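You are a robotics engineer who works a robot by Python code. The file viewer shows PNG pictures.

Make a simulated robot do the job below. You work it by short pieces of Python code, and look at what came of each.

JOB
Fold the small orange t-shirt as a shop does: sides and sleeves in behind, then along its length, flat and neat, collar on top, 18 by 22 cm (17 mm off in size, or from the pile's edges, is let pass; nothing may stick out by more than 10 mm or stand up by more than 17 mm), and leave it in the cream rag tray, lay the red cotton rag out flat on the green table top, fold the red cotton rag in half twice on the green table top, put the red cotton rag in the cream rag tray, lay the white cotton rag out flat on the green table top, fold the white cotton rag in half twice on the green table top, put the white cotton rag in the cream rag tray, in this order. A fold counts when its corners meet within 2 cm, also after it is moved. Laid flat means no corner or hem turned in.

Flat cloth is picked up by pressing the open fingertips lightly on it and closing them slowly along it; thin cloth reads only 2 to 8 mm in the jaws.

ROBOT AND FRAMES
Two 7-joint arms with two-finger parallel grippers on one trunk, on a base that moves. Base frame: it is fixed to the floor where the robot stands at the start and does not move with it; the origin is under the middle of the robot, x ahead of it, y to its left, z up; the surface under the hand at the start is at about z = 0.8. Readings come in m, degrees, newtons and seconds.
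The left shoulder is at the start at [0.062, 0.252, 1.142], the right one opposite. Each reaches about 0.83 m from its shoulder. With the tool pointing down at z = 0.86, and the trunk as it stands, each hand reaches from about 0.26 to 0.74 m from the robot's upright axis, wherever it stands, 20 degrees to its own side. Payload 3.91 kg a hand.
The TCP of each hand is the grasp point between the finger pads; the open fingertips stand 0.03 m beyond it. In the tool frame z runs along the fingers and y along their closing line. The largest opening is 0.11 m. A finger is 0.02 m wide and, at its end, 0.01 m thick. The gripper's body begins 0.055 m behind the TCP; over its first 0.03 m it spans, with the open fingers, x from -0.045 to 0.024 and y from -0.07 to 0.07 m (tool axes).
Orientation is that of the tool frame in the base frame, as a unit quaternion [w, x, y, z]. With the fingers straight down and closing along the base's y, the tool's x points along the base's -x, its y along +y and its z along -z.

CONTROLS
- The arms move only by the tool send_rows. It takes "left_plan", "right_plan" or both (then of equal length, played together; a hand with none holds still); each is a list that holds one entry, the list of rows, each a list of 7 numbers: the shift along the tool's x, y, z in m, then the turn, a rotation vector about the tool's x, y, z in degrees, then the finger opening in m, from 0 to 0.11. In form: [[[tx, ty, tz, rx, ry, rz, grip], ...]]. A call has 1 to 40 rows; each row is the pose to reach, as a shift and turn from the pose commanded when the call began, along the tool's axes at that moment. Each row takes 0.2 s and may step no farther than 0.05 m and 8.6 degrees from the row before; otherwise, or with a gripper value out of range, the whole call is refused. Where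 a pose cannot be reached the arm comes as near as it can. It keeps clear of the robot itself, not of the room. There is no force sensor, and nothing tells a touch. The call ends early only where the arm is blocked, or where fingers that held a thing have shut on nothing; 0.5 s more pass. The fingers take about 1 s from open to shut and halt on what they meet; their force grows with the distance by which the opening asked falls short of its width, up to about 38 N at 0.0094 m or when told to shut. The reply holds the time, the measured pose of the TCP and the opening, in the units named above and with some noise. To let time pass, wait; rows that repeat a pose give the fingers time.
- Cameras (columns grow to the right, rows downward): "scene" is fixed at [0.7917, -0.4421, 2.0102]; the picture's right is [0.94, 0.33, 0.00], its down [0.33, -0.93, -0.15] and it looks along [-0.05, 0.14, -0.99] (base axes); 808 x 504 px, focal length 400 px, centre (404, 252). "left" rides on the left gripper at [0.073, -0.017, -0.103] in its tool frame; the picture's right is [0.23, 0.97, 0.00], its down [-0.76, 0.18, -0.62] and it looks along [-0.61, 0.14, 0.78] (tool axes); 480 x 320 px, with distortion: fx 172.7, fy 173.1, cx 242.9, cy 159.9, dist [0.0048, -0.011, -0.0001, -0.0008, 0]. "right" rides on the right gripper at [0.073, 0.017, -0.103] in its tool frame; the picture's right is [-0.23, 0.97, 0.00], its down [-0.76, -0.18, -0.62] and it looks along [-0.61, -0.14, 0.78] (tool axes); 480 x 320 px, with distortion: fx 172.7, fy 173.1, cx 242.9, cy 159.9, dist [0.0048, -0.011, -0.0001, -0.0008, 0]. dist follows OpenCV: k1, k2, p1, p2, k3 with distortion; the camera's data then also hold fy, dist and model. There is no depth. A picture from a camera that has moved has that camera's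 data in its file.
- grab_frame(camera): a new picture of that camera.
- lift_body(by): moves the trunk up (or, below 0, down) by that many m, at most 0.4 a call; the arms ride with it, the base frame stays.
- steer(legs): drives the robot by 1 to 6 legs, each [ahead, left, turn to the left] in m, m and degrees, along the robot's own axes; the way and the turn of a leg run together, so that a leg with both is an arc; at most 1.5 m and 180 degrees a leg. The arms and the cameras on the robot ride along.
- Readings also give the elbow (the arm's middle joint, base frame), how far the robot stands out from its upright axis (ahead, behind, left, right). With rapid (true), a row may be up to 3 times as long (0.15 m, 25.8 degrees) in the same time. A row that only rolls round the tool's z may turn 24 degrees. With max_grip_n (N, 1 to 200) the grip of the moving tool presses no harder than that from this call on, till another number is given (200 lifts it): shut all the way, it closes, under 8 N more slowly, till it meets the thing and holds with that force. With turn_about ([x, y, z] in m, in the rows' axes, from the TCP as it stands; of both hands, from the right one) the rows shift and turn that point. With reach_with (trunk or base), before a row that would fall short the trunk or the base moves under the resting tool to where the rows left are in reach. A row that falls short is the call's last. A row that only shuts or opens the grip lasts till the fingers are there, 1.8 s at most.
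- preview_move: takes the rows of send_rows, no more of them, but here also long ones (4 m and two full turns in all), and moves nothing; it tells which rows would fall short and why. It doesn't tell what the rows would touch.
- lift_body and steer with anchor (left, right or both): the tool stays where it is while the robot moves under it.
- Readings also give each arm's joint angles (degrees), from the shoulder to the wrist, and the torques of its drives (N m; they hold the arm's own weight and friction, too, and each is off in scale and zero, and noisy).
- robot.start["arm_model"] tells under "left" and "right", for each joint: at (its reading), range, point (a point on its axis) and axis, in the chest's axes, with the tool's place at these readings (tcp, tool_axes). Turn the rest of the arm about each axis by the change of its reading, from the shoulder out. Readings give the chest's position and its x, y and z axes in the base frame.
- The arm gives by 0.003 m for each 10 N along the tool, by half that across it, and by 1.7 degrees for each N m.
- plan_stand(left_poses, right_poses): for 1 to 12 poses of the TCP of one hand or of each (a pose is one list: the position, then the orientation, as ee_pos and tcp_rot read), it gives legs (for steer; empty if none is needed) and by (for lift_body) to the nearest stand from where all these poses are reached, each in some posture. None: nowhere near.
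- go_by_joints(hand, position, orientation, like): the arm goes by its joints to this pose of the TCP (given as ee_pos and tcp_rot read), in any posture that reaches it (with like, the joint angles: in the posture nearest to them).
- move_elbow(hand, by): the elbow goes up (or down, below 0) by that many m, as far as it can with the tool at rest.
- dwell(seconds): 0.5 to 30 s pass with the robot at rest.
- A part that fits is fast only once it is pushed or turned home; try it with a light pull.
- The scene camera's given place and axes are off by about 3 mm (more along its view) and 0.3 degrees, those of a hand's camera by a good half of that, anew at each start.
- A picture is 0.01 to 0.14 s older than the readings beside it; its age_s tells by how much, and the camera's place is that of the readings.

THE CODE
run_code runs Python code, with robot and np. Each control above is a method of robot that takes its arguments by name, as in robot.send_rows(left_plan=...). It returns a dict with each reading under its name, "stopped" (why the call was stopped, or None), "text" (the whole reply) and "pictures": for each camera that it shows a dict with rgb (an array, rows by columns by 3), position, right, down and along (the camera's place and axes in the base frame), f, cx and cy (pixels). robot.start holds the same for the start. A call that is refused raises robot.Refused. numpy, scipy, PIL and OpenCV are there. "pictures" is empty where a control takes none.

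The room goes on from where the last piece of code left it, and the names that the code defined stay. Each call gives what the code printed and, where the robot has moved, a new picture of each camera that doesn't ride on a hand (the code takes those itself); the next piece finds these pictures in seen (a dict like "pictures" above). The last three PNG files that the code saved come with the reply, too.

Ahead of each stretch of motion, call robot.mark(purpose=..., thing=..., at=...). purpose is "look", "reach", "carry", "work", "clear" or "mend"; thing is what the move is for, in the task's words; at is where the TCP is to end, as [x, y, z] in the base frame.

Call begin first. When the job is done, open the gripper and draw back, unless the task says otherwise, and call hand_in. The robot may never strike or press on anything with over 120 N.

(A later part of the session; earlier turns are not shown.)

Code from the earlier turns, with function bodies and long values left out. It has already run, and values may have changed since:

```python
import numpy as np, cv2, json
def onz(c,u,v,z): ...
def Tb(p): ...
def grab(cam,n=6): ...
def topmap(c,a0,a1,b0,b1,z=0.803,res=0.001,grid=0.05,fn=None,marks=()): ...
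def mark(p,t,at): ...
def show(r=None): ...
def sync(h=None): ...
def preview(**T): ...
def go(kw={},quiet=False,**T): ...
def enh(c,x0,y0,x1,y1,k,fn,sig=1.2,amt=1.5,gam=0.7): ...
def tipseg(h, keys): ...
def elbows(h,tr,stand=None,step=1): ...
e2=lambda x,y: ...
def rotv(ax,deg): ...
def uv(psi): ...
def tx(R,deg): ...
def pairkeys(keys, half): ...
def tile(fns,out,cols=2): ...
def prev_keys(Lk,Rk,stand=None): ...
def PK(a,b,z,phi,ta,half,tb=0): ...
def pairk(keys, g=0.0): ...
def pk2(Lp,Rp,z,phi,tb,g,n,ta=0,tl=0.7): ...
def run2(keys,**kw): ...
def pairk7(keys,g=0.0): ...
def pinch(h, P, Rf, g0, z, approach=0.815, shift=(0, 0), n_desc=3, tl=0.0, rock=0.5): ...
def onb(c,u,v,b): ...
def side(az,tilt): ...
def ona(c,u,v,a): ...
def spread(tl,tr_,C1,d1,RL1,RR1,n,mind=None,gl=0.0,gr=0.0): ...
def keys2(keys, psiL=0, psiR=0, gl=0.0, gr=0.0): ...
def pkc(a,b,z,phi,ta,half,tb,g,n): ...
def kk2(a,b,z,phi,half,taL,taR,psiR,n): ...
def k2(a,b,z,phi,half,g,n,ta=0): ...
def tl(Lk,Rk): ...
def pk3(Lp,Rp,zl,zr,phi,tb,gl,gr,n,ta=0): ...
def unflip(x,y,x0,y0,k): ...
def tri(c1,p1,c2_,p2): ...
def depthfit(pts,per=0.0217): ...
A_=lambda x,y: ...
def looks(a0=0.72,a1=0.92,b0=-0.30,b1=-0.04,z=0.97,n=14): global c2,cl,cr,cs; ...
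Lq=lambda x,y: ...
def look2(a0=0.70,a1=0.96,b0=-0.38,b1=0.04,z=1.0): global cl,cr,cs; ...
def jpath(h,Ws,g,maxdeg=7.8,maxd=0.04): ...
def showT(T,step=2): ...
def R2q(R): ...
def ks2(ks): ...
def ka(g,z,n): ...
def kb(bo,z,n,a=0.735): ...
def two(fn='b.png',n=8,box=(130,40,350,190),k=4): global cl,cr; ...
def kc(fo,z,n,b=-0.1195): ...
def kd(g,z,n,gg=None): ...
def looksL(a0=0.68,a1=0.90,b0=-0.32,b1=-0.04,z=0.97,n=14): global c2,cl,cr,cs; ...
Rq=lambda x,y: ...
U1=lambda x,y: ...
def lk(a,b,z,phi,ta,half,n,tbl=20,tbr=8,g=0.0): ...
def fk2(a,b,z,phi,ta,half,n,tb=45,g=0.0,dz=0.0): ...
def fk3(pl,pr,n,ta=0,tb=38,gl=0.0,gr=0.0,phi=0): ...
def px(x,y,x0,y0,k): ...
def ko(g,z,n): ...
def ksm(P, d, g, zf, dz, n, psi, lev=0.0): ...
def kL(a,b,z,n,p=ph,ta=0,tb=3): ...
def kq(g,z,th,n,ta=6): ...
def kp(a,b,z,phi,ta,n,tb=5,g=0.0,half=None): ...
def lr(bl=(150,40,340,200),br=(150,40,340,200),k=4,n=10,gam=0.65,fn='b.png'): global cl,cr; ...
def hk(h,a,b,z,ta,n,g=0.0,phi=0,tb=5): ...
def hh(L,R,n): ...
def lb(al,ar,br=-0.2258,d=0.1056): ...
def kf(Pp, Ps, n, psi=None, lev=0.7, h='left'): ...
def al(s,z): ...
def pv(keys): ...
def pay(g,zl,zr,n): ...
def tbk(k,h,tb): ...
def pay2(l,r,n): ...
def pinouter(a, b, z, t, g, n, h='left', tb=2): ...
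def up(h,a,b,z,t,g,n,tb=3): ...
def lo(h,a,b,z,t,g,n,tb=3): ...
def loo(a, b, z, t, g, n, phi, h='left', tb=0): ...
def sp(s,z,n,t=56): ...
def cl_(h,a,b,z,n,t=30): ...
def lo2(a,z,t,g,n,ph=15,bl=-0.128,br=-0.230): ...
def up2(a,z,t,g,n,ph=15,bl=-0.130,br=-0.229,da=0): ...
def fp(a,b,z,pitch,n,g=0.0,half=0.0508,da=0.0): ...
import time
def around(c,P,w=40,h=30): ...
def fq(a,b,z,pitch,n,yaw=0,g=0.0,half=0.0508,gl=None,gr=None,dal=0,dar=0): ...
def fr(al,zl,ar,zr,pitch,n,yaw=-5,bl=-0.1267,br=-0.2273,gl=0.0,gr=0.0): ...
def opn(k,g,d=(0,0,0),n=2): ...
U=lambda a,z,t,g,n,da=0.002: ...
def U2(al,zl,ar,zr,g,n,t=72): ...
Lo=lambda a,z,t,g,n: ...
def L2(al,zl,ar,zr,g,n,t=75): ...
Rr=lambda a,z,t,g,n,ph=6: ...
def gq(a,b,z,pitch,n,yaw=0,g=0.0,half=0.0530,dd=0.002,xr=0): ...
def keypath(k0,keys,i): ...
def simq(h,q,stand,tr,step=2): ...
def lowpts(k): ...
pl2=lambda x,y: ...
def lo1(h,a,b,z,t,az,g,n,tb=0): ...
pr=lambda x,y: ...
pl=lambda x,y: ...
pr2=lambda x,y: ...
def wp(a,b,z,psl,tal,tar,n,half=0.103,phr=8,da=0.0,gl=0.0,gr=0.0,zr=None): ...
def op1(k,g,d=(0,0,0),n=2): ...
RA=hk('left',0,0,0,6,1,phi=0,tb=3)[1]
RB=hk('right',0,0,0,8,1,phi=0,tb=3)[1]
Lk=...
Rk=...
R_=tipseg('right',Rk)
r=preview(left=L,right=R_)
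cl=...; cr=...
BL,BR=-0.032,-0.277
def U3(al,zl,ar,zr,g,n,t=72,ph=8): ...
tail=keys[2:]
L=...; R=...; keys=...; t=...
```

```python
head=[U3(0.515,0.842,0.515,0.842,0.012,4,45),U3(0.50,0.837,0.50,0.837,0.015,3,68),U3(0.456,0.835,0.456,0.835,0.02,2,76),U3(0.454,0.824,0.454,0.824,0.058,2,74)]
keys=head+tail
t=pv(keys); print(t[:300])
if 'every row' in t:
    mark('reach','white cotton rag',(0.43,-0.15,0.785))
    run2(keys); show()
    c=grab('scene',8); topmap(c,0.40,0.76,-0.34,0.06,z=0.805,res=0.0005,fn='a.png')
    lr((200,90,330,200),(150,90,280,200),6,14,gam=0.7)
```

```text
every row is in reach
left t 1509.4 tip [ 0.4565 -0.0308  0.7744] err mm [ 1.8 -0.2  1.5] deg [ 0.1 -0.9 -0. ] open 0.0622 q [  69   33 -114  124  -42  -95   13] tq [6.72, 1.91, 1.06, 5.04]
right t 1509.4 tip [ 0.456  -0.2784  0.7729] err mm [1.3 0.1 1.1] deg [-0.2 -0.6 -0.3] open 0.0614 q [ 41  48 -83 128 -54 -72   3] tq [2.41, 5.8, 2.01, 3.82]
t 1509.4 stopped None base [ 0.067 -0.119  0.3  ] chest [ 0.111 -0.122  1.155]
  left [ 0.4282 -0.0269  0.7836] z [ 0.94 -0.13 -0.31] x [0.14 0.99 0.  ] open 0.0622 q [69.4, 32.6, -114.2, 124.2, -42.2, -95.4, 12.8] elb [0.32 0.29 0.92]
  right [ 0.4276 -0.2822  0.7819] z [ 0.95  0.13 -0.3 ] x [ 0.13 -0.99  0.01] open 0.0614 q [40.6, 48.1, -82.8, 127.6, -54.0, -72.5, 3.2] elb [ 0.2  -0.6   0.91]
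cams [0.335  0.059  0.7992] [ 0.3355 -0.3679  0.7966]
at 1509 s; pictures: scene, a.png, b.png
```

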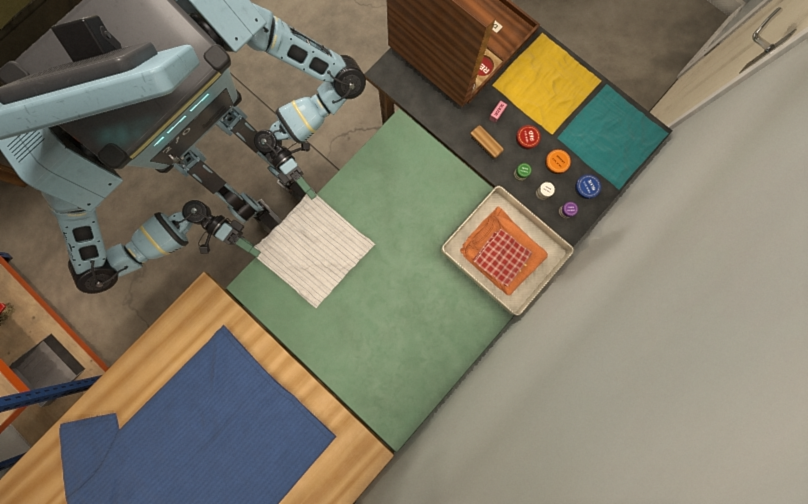

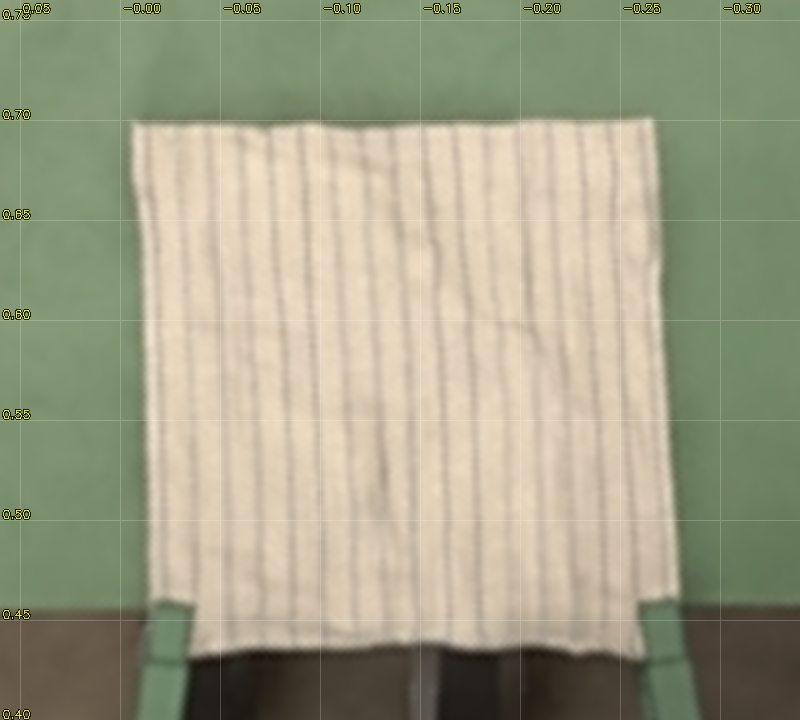

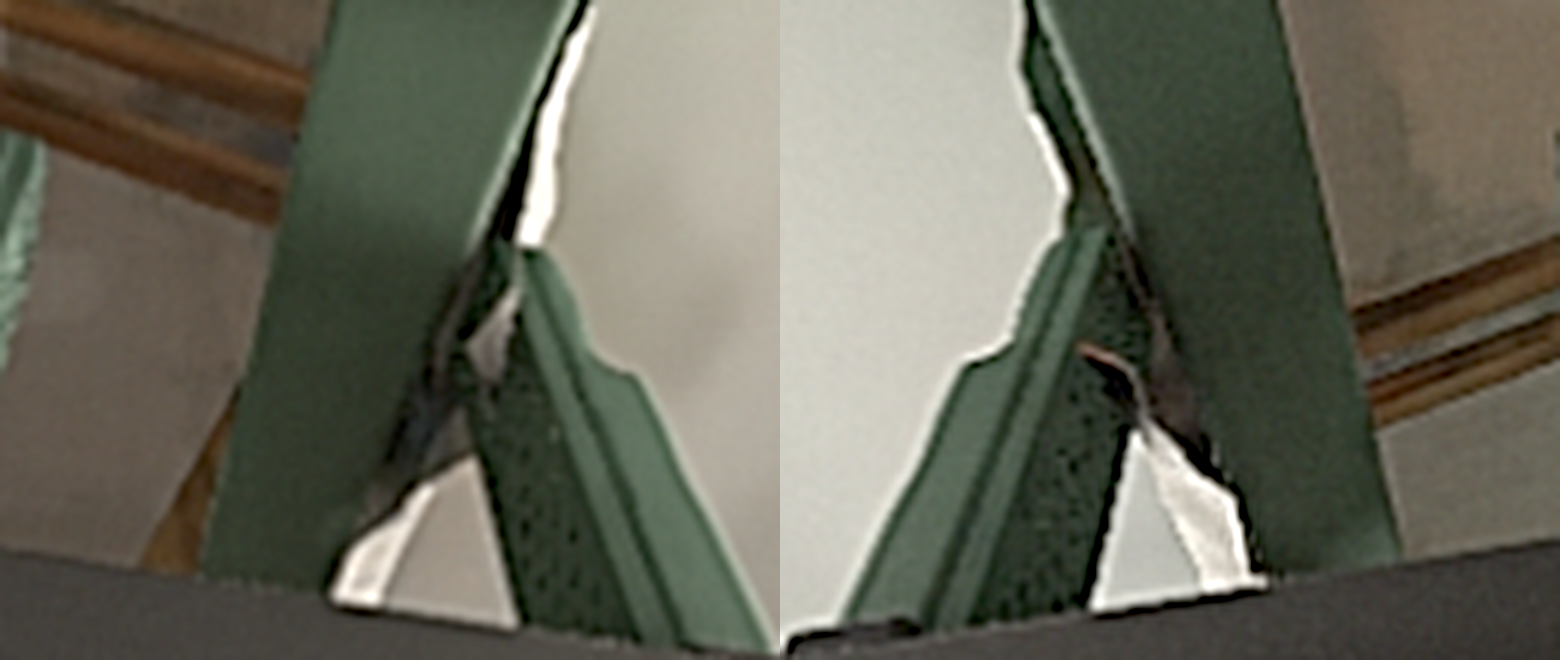

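```python
def L3(al,zl,ar,zr,g,n,t=80,ph=8):
    return (lo2(al,zl,t,g,n,ph=ph,bl=BL,br=BR)[0],lo2(ar,zr,t,g,n,ph=ph,bl=BL,br=BR)[1])
keys=[L3(0.447,0.762,0.447,0.762,0.060,2,76),L3(0.449,0.781,0.449,0.781,0.05,2,80),L3(0.452,0.790,0.453,0.790,0.042,2,82),L3(0.452,0.801,0.453,0.801,0.034,3,82)]
t=pv(keys); print(t[:300])
if 'every row' in t:
    run2(keys); show()
    lr((205,95,295,190),(185,95,275,190),9,20,gam=0.6)
```

```text
every row is in reach
left t 1511.8 tip [ 0.4544 -0.0321  0.8173] err mm [-0.   0.2 -0.7] deg [ 0.5 -0.3  0. ] open 0.0334 q [  68   33 -113  126  -53  -98    9] tq [9.39, 1.5, 3.47, 6.46]
right t 1511.8 tip [ 0.4556 -0.2767  0.8178] err mm [ 0.3  0.1 -0.1] deg [-0.2 -0.1 -0.3] open 0.0336 q [ 41  49 -84 130 -64 -75   5] tq [3.47, 5.13, 2.84, 4.7]
t 1511.8 stopped None base [ 0.067 -0.119  0.3  ] chest [ 0.112 -0.122  1.155]
  left [ 0.425  -0.028   0.8217] z [ 0.98 -0.14 -0.15] x [0.14 0.99 0.01] open 0.0334 q [67.9, 33.0, -113.4, 126.5, -52.8, -98.4, 9.1] elb [0.32 0.29 0.92]
  right [ 0.4262 -0.2807  0.8219] z [ 0.98  0.13 -0.14] x [ 0.13 -0.99  0.  ] open 0.0336 q [41.0, 48.7, -84.2, 130.1, -64.0, -74.9, 5.0] elb [ 0.2  -0.6   0.91]
cams [0.331  0.058  0.8207] [ 0.3331 -0.3666  0.819 ]
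at 1512 s; pictures: scene, b.png
```

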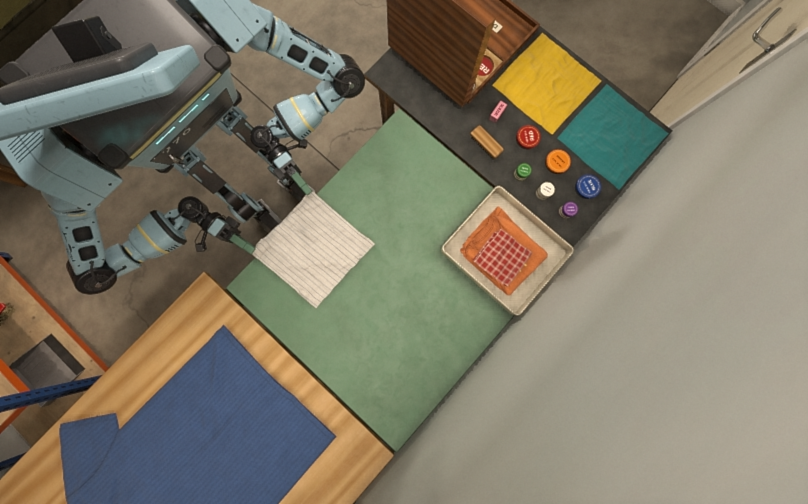

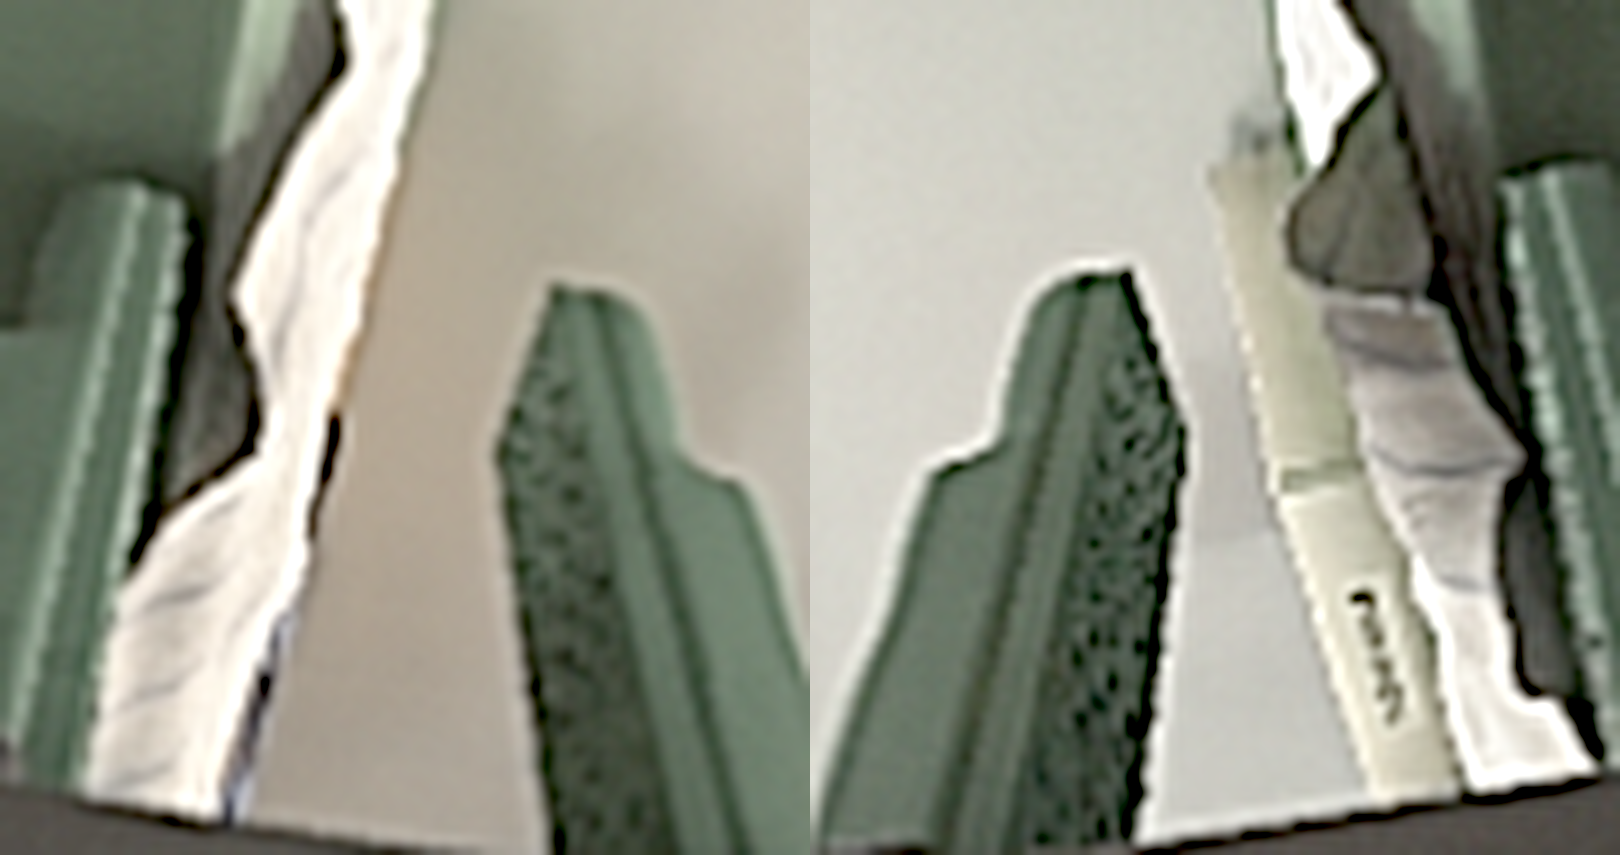

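```python
p_r=lambda x,y:(185+(x-810)/9-0.5,95+y/9-0.5); p_l=lambda x,y:(205+x/9-0.5,95+y/9-0.5)
for nm,p in (('base',(1385,85)),('peak',(1290,230)),('tip',(1425,298)),('padtip',(1505,185))): print(nm,onb(cr,*p_r(*p),-0.287).round(4))
print('hem',[onb(cr,*p_r(1525,460),b).round(4) for b in (-0.275,-0.265,-0.255)])
print('left tip',onb(cl,*p_l(232,297),-0.020).round(4),'padtip',onb(cl,*p_l(185,200),-0.022).round(4))
c=grab('scene',12); topmap(c,0.41,0.51,-0.31,-0.21,z=0.81,res=0.0002,grid=0.01,fn='r.png'); topmap(c,0.41,0.51,-0.08,0.02,z=0.81,res=0.0002,grid=0.01,fn='l.png'); tile(['l.png','r.png'],'a.png')
```

```text
base [ 0.4808 -0.287   0.8053]
peak [ 0.4593 -0.287   0.8187]
tip [ 0.4434 -0.287   0.809 ]
padtip [ 0.457  -0.287   0.7985]
hem [array([ 0.4333, -0.275 ,  0.8041]), array([ 0.4442, -0.265 ,  0.8025]), array([ 0.4552, -0.255 ,  0.8009])]
left tip [ 0.4373 -0.02    0.8077] padtip [ 0.4524 -0.022   0.8001]
at 1512 s; pictures: a.png
```

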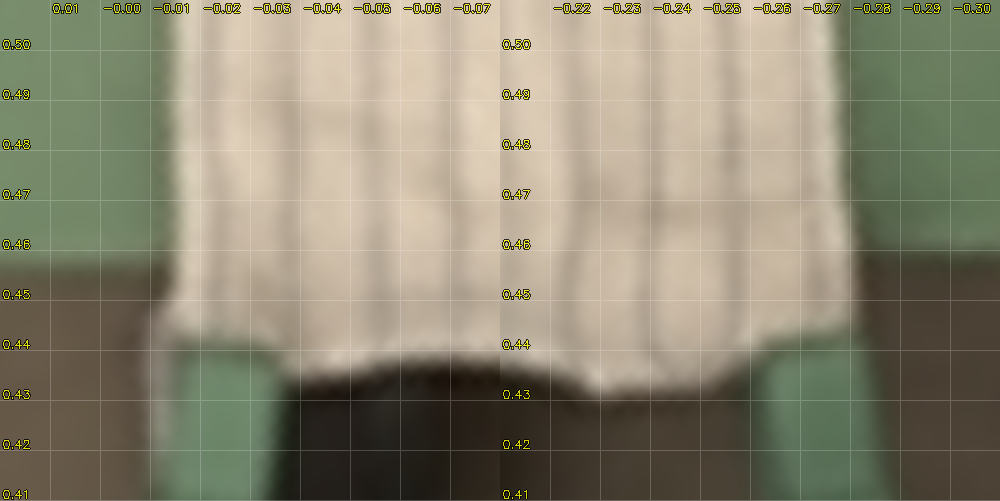

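```python
keys=[L3(0.452,0.802,0.446,0.802,0.034,2,82),L3(0.452,0.802,0.446,0.799,0.034,1,82),L3(0.452,0.802,0.454,0.799,0.034,3,82)]
gl=[0.018,0.008,0.0]
keys=[(lo2(0.452,0.803,82+0.3*(i%2),g,k[0][3],ph=8,bl=BL)[0],k[1]) for i,(k,g) in enumerate(zip(keys,gl))]
run2(keys); show()
lr((205,95,295,190),(185,95,275,190),9,20,gam=0.6)
```

```text
left t 1513.7 tip [ 0.4524 -0.0322  0.8031] err mm [ 0.4 -0.2 -0.1] deg [ 0.3 -0.6  0. ] open 0.0019 q [  66   33 -114  124  -54  -98   11] tq [8.37, 1.86, 2.89, 5.95]
right t 1513.7 tip [ 0.4567 -0.2766  0.8152] err mm [ 0.3  0.2 -0.7] deg [-0.1 -0.2 -0.2] open 0.0336 q [ 41  48 -84 130 -64 -74   5] tq [4.28, 5.78, 3.06, 5.02]
t 1513.7 stopped None base [ 0.067 -0.119  0.3  ] chest [ 0.111 -0.122  1.155]
  left [ 0.423  -0.0281  0.8074] z [ 0.98 -0.14 -0.14] x [0.14 0.99 0.01] open 0.0019 q [66.5, 32.6, -113.7, 123.8, -54.2, -97.6, 10.9] elb [0.31 0.29 0.91]
  right [ 0.4272 -0.2806  0.8193] z [ 0.98  0.13 -0.14] x [ 0.14 -0.99  0.  ] open 0.0336 q [40.8, 48.5, -83.9, 129.5, -64.1, -74.5, 5.3] elb [ 0.19 -0.6   0.91]
cams [0.3287 0.0579 0.8057] [ 0.3343 -0.3664  0.8164]
at 1514 s; pictures: scene, b.png
```

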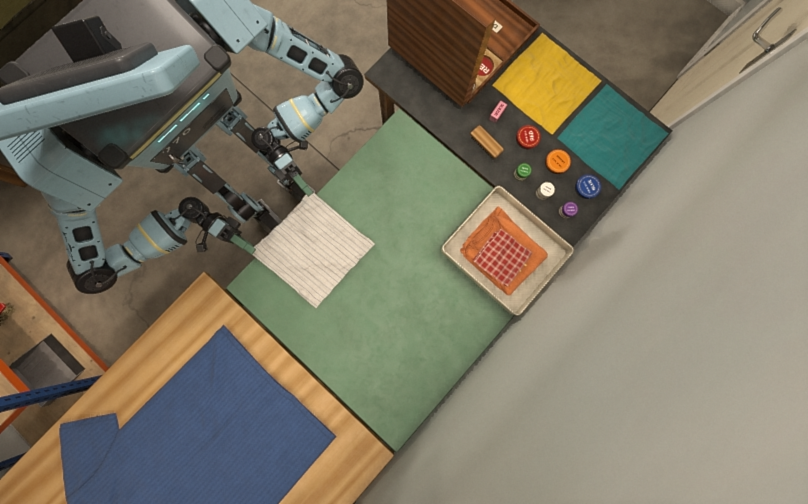

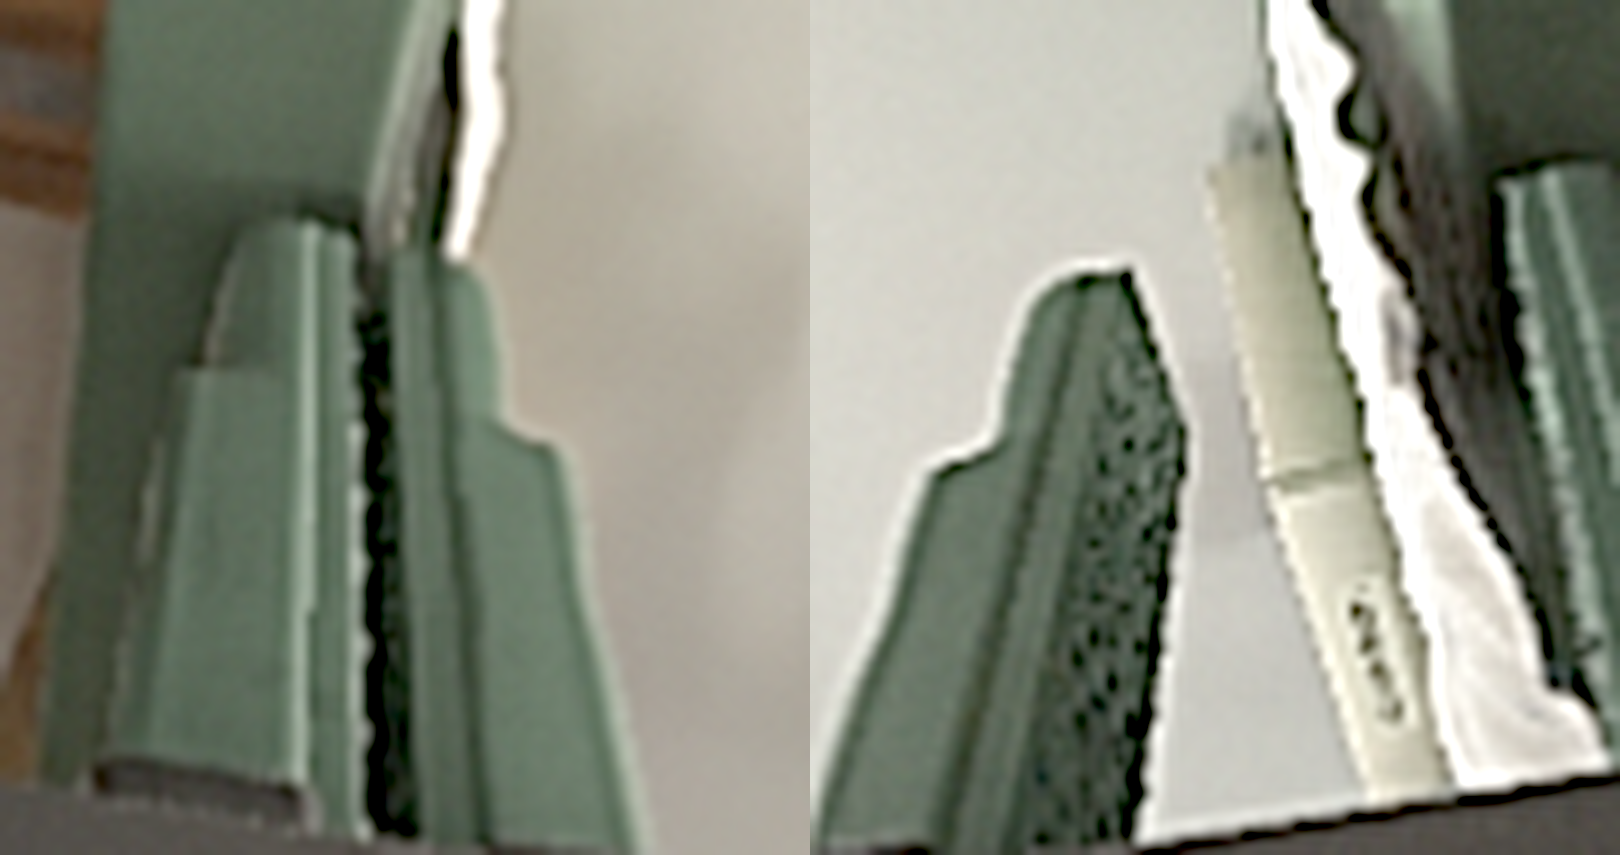

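```python
kr=[lo2(0.454,0.802,82+0.3*(i%2),g,n,ph=8,br=BR)[1] for i,(g,n) in enumerate(((0.018,2),(0.006,2),(0.0,3)))]
go(right=tipseg('right',kr))
c=grab('scene',12); topmap(c,0.41,0.51,-0.31,-0.21,z=0.803,res=0.0002,grid=0.01,fn='r.png'); topmap(c,0.41,0.51,-0.08,0.02,z=0.803,res=0.0002,grid=0.01,fn='l.png'); tile(['l.png','r.png'],'a.png')
H0l,H0r=[k[1] for k in lo2(0,0,82,0,1,ph=8)]
def hq(a,b,z,pitch,n,half=0.1225,da=0.0,g=0.0,dz=0.0,yaw=0):
    Z=rotv(np.array([0,0,1.]),yaw); T=Z@rotv(np.array([0,-1.,0]),pitch-82)
    c=np.array([a,b,z]); e=Z@np.array([da,half,dz])
    return ((c+e,T@H0l,g,n),(c-e,T@H0r,g,n))
BC=-0.1545
keys=[hq(0.455,BC,0.825,80,2),hq(0.49,BC,0.87,72,3),hq(0.545,BC,0.94,55,4),hq(0.565,BC,1.01,38,4),hq(0.555,BC,1.06,27,3),hq(0.535,BC,1.075,22,3)]
t=pv(keys); print(t[:300])
L,R=ks2(keys); print([e[2] for e in elbows('right',R,step=3)])
```

```text
right t 1515.6 tip [ 0.4548 -0.2772  0.802 ] err mm [ 0.8 -0.1 -0.2] deg [ 0.  -0.2 -0.2] open 0.0017 q [ 40  48 -84 127 -66 -74   8] tq [3.04, 4.5, 2.63, 4.43]
right hand would fall short: row 7, 8, 9, 10, 11, 12, 13, 14, 15, 16, 17, 18, 19, 20 (row 7: joint 4 at its end (1 is at the shoulder); short by 0.022 m and 4.0 degrees; another posture of the arm reaches the last pose; with reach_with the robot looks for a place from which the rows are in reach)
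[[41, 50, -83, 131, -63, -74, 5], [47, 51, -79, 140, -45, -77, -5], [61, 49, -71, 143, -12, -82, -14], [76, 47, -58, 143, 24, -92, -20], [88, 41, -49, 133, 50, -102, -23], [97, 36, -44, 125, 68, -113, -22], [102, 37, -46, 124, 77, -114, -18], [102, 37, -46, 124, 77, -114, -18]]
at 1516 s; pictures: scene, a.png
```

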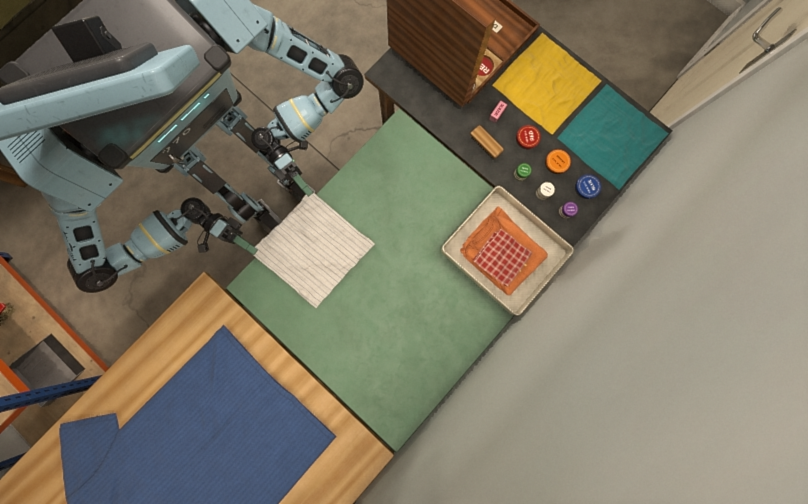

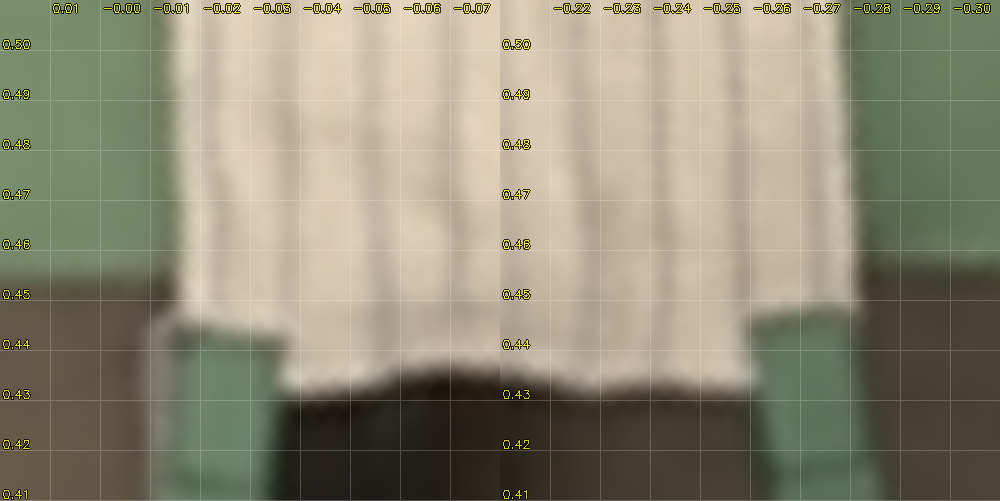

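```python
for keys in ([hq(0.458,BC,0.822,79,2),hq(0.50,BC,0.855,62,3),hq(0.565,BC,0.92,44,4),hq(0.59,BC,1.0,32,4),hq(0.575,BC,1.055,25,3),hq(0.55,BC,1.075,22,3)],
             [hq(0.462,BC,0.82,78,2),hq(0.52,BC,0.855,60,4),hq(0.585,BC,0.92,42,4),hq(0.60,BC,1.0,30,4),hq(0.58,BC,1.055,24,3),hq(0.55,BC,1.075,22,3)]):
    t=pv(keys); print(t[:200])
    L,R=ks2(keys); print([e[2][3] for e in elbows('right',R,step=1)])
    if 'every row' in t: break
if 'every row' in t:
    mark('work','white cotton rag',(0.56,-0.155,0.84))
    run2(keys); show(); time.sleep(2.6)
    c=grab('scene',8); topmap(c,0.40,0.66,-0.34,0.04,z=0.83,res=0.0004,fn='a.png')
    lr((140,0,300,160),(180,0,340,160),5,10,gam=0.8)
```

```text
every row is in reach
[131, 134, 138, 141, 143, 143, 142, 139, 136, 134, 131, 128, 124, 123, 121, 120, 120, 120, 121, 121]
left t 1519.9 tip [ 0.5489 -0.0333  1.0741] err mm [-1.1 -1.4 -0.9] deg [ 0.4 -0.1 -0.4] open 0.0017 q [ 116   31  -66  116   80 -101  -12] tq [17.82, 0.34, 7.56, -0.7]
right t 1519.9 tip [ 0.5491 -0.2767  1.0751] err mm [-1.   0.5  0. ] deg [-0.4 -0.2 -0. ] open 0.0017 q [ 110   41  -58  121   80 -104  -18] tq [12.39, 0.02, 6.75, -1.2]
t 1519.9 stopped None base [ 0.067 -0.119  0.3  ] chest [ 0.111 -0.122  1.155]
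  left [ 0.5381 -0.0293  1.1018] z [ 0.36 -0.13 -0.92] x [ 0.08  0.99 -0.11] open 0.0017 q [116.3, 31.2, -66.3, 116.4, 80.5, -101.1, -11.6] elb [0.43 0.28 1.16]
  right [ 0.5379 -0.2806  1.1026] z [ 0.37  0.13 -0.92] x [ 0.07 -0.99 -0.11] open 0.0017 q [110.2, 40.6, -58.1, 121.0, 80.2, -104.0, -18.4] elb [ 0.4  -0.57  1.14]
cams [0.4903 0.0565 1.1826] [ 0.4896 -0.3663  1.182 ]
at 1522 s; pictures: scene, a.png, b.png
```

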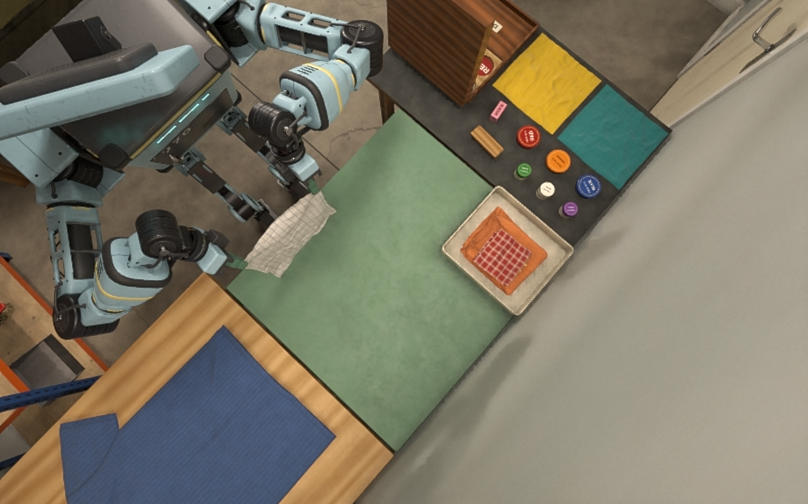

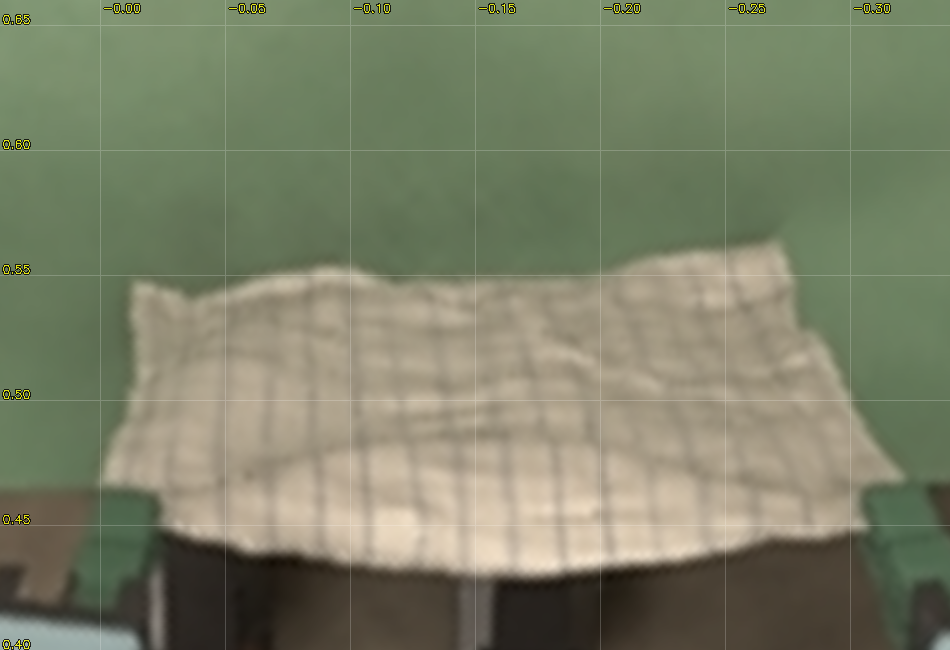

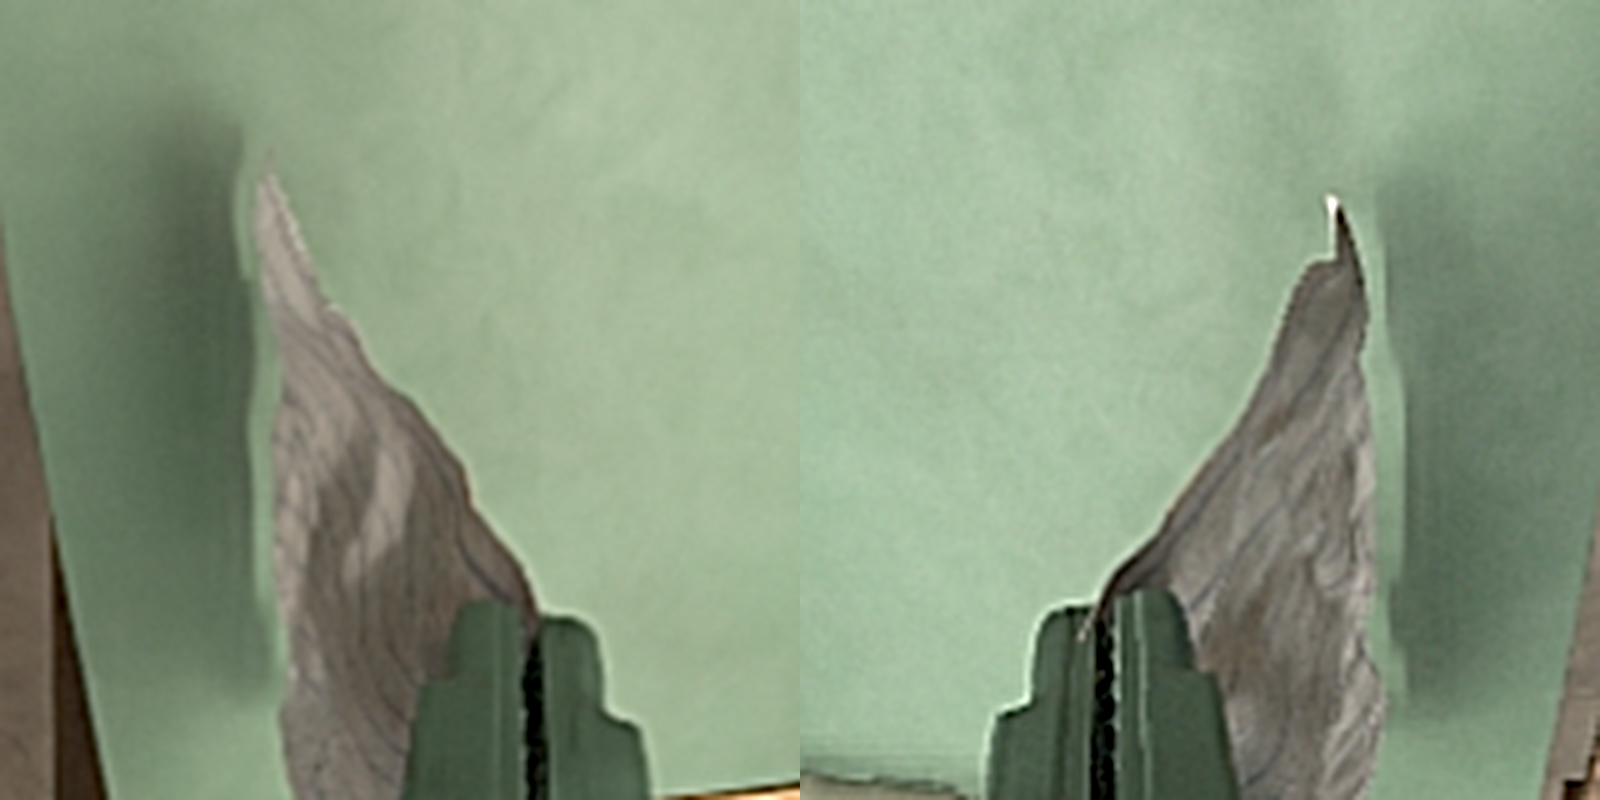

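```python
hh_=0.1232
keys=[hq(0.538,BC,1.066,21,2,hh_),hq(0.555,BC,1.054,20,3,hh_),hq(0.597,BC,1.043,20,4,hh_),hq(0.637,BC,1.026,19,4,hh_),hq(0.672,BC,0.997,19,4,hh_),hq(0.692,BC,0.962,20,3,hh_),hq(0.696,BC,0.934,22,3,hh_)]
t=pv(keys); print(t[:200])
if 'every row' in t:
    run2(keys); show(); time.sleep(1.0)
    c=grab('scene',8); topmap(c,0.48,0.76,-0.34,0.04,z=0.805,res=0.0004,fn='a.png')
    cl=grab('left',12); cr=grab('right',12)
    topmap(cl,0.53,0.72,-0.16,0.02,0.803,0.0003,0.01,'l.png'); topmap(cr,0.53,0.72,-0.32,-0.14,0.803,0.0003,0.01,'r.png'); tile(['l.png','r.png'],'b.png')
```

```text
every row is in reach
left t 1526.7 tip [ 0.6952 -0.0325  0.934 ] err mm [-0.9 -1.4 -0. ] deg [ 0.3 -0.2  0. ] open 0.0017 q [105  25 -75  87  65 -82 -33] tq [20.46, 1.14, 8.2, 1.96]
right t 1526.7 tip [ 0.6959 -0.2784  0.9352] err mm [-0.1 -0.8  1.1] deg [ 0.1 -0.1 -0. ] open 0.0017 q [101  34 -69  92  65 -82 -39] tq [14.73, 1.32, 7.73, 1.07]
t 1526.7 stopped None base [ 0.067 -0.119  0.3  ] chest [ 0.112 -0.122  1.155]
  left [ 0.6844 -0.0286  0.9617] z [ 0.36 -0.13 -0.92] x [ 0.07  0.99 -0.11] open 0.0017 q [104.8, 25.2, -75.3, 87.4, 64.9, -81.8, -32.8] elb [0.44 0.25 1.09]
  right [ 0.6848 -0.2826  0.9627] z [ 0.37  0.14 -0.92] x [ 0.07 -0.99 -0.12] open 0.0017 q [100.7, 33.9, -69.4, 91.7, 64.6, -82.4, -38.9] elb [ 0.41 -0.54  1.08]
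at 1527 s; pictures: scene, a.png, b.png
```

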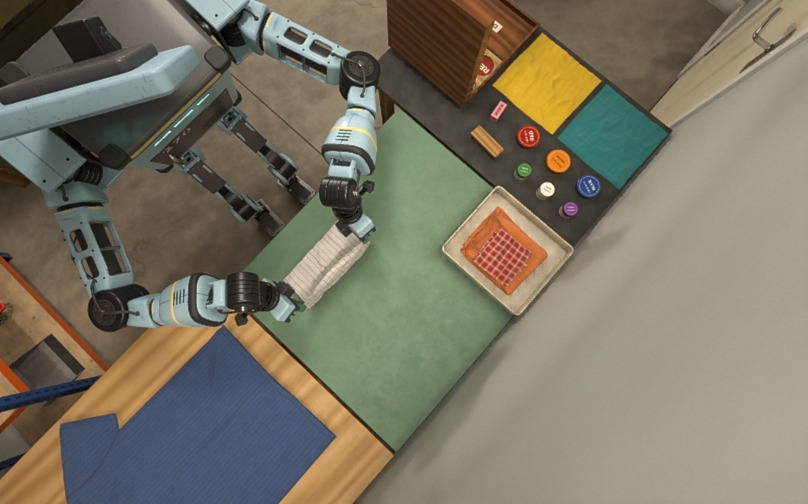

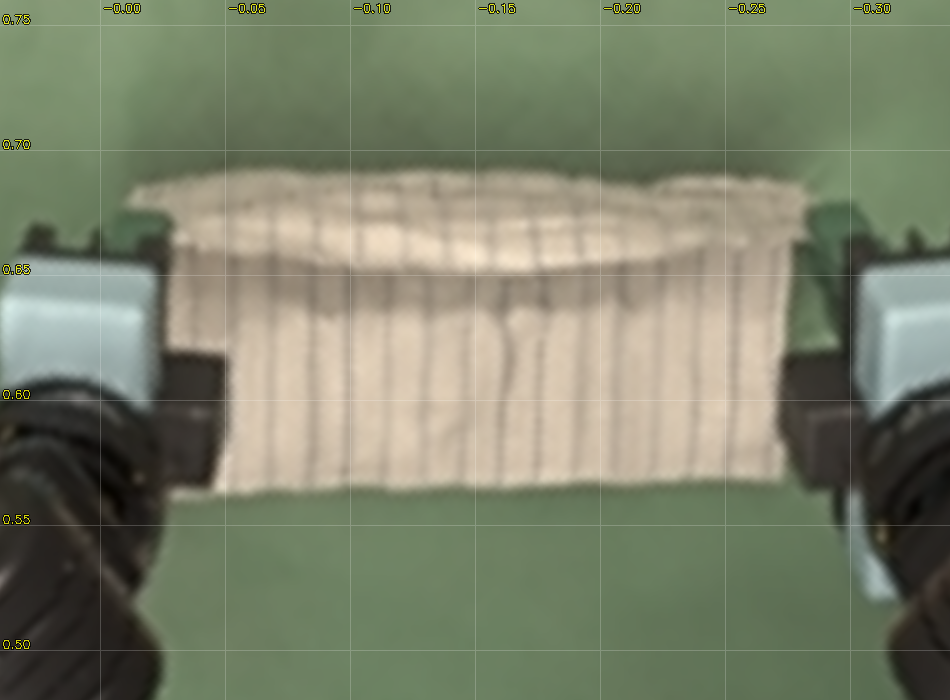

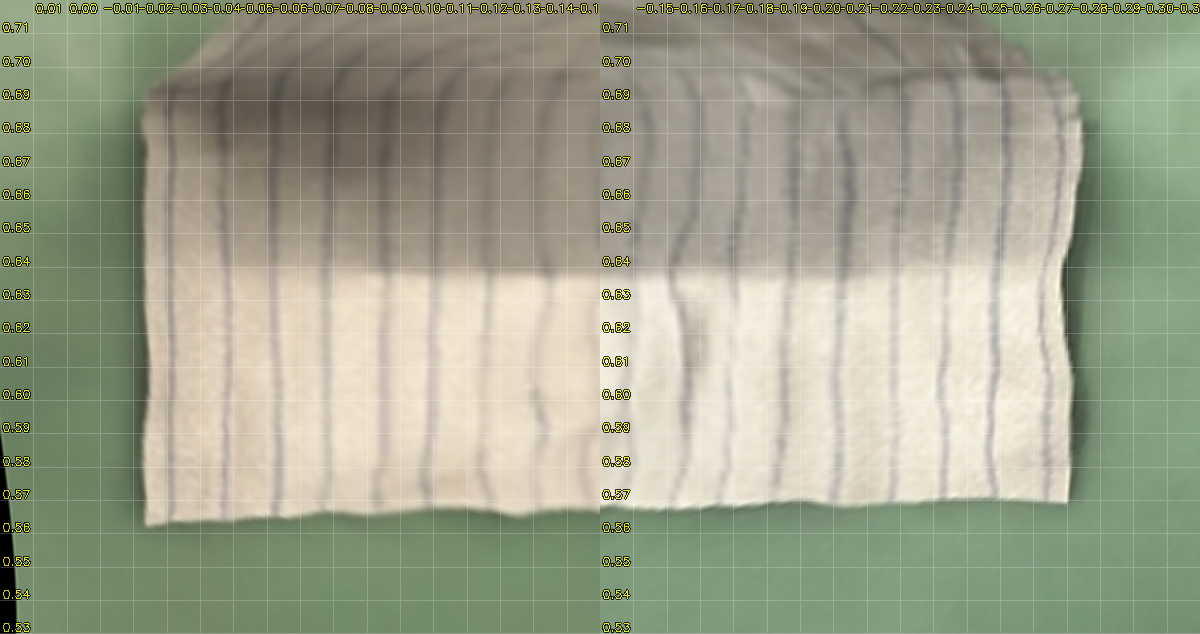

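```python
B2=-0.1527; h2_=0.1222; d_=-0.0045
keys=[hq(0.699,BC,0.922,25,2,hh_,-0.002),hq(0.675,B2,0.912,30,3,h2_,d_),hq(0.648,B2,0.888,36,3,h2_,d_),hq(0.624,B2,0.863,41,3,h2_,d_),hq(0.606,B2,0.843,45,2,h2_,d_)]
t=pv(keys); print(t[:200])
if 'every row' in t:
    run2(keys); show(); time.sleep(1.0)
    c=grab('scene',8); topmap(c,0.48,0.76,-0.34,0.04,z=0.808,res=0.0004,fn='a.png')
    lr((160,40,320,190),(160,40,320,190),5,12,gam=0.9)
```

```text
every row is in reach
left t 1529.9 tip [ 0.6011 -0.0312  0.8426] err mm [-0.4 -0.7 -0.4] deg [ 0.1 -0.1 -0.1] open 0.0017 q [ 89  36 -87 119  21 -77  -6] tq [15.8, 1.71, 7.5, 3.43]
right t 1529.9 tip [ 0.6106 -0.2754  0.8437] err mm [-0.1 -0.3  0.6] deg [-0.2 -0.3 -0.2] open 0.0017 q [ 80  46 -77 122  20 -72 -15] tq [11.3, 2.93, 6.95, 1.97]
t 1529.9 stopped None base [ 0.067 -0.119  0.3  ] chest [ 0.112 -0.122  1.155]
  left [ 0.5804 -0.0271  0.8639] z [ 0.69 -0.14 -0.71] x [ 0.11  0.99 -0.08] open 0.0017 q [88.6, 35.9, -87.1, 119.4, 20.9, -76.7, -6.0] elb [0.39 0.3  1.01]
  right [ 0.5895 -0.2793  0.8646] z [ 0.7   0.13 -0.7 ] x [ 0.11 -0.99 -0.08] open 0.0017 q [80.5, 45.5, -77.2, 121.6, 20.4, -71.5, -14.6] elb [ 0.34 -0.59  1.  ]
cams [0.5047 0.0593 0.9193] [ 0.5133 -0.365   0.9184]
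at 1530 s; pictures: scene, a.png, b.png
```

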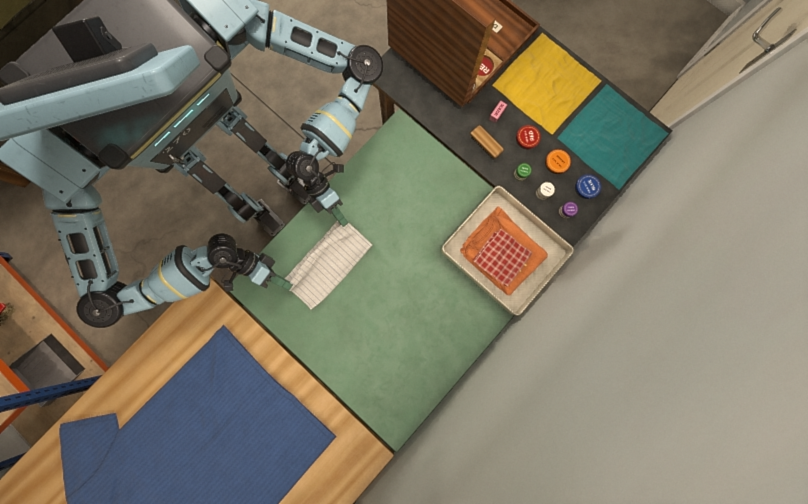

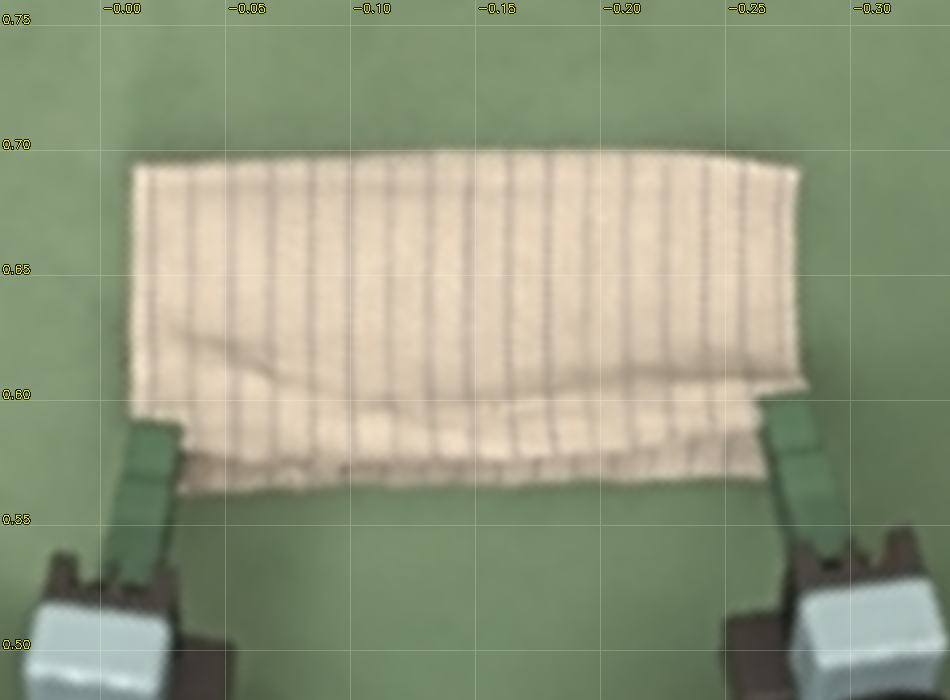

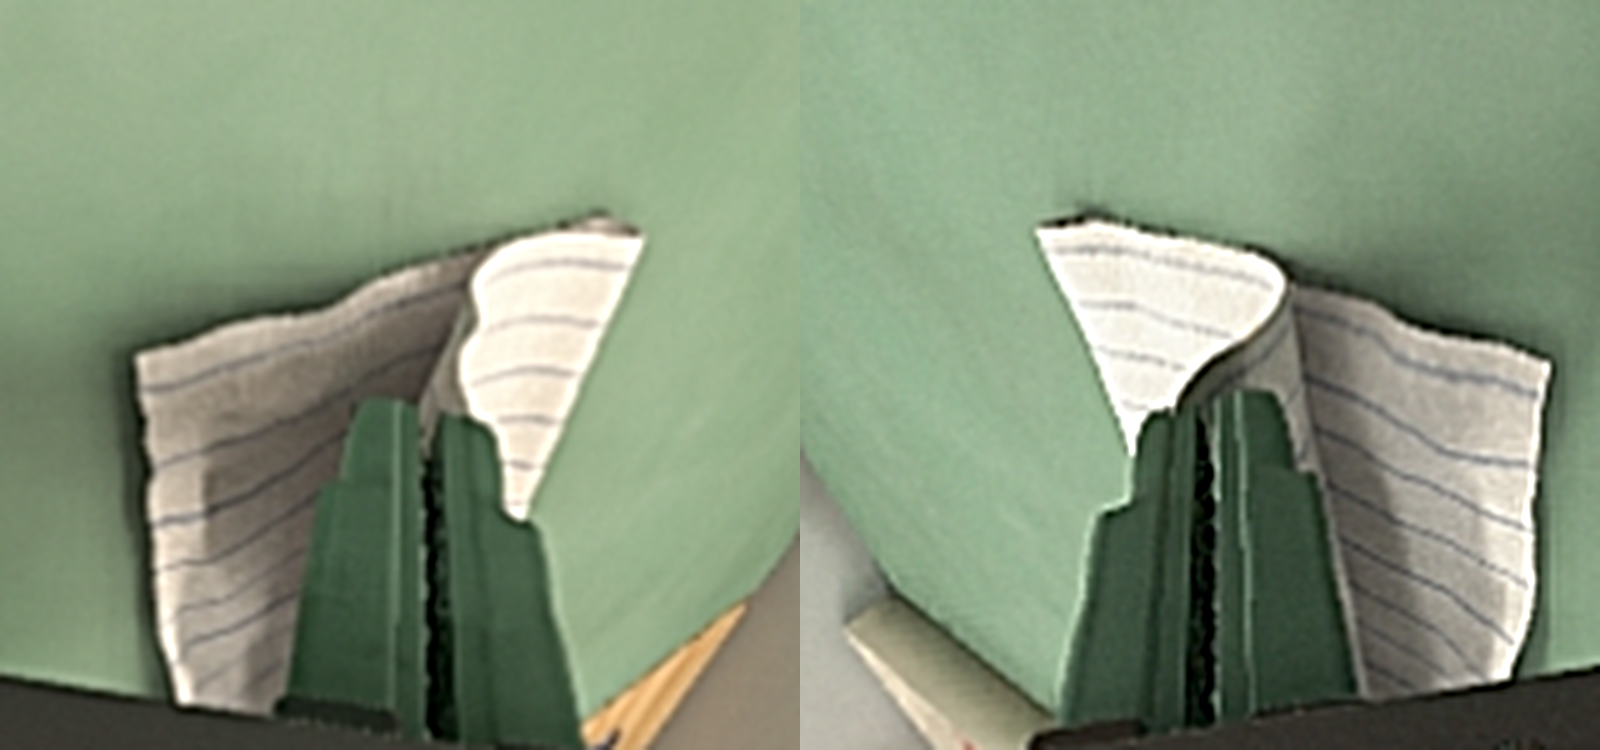

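```python
p_l=lambda x,y:(160+x/5-0.5,40+y/5-0.5); p_r=lambda x,y:(160+(x-800)/5-0.5,40+y/5-0.5)
Lp=[(645,235),(610,231),(560,232),(510,240),(478,262),(470,290),(474,325),(458,365),(463,412)]
Rp=[(1036,230),(1090,225),(1160,233),(1230,250),(1275,265),(1284,290),(1260,330),(1215,360),(1185,395)]
for c_,P,f_,b in ((cl,Lp,p_l,-0.022),(cr,Rp,p_r,-0.285)):
    X_=np.array([onb(c_,*f_(*p),b) for p in P]); print(X_[:,[0,2]].round(3).tolist(),'len',np.linalg.norm(np.diff(X_,axis=0),axis=1).sum().round(4))
print(Tb(onz(cl,*p_l(137,355),0.803)),Tb(onz(cr,*p_r(1552,362),0.803)))
print(Tb(onz(cl,*p_l(645,235),0.806)),Tb(onz(cr,*p_r(1036,230),0.806)))
```

```text
[[0.705, 0.812], [0.697, 0.807], [0.682, 0.803], [0.665, 0.801], [0.649, 0.807], [0.638, 0.815], [0.629, 0.825], [0.616, 0.834], [0.606, 0.845]] len 0.1166
[[0.706, 0.807], [0.693, 0.8], [0.671, 0.797], [0.648, 0.797], [0.634, 0.799], [0.625, 0.806], [0.62, 0.819], [0.621, 0.831], [0.618, 0.841]] len 0.1217
[ 0.5701 -0.0263  0.803 ] [ 0.5716 -0.2816  0.803 ]
[ 0.7162 -0.0265  0.806 ] [ 0.7076 -0.2844  0.806 ]
at 1530 s; pictures: none, as the robot has not moved
```

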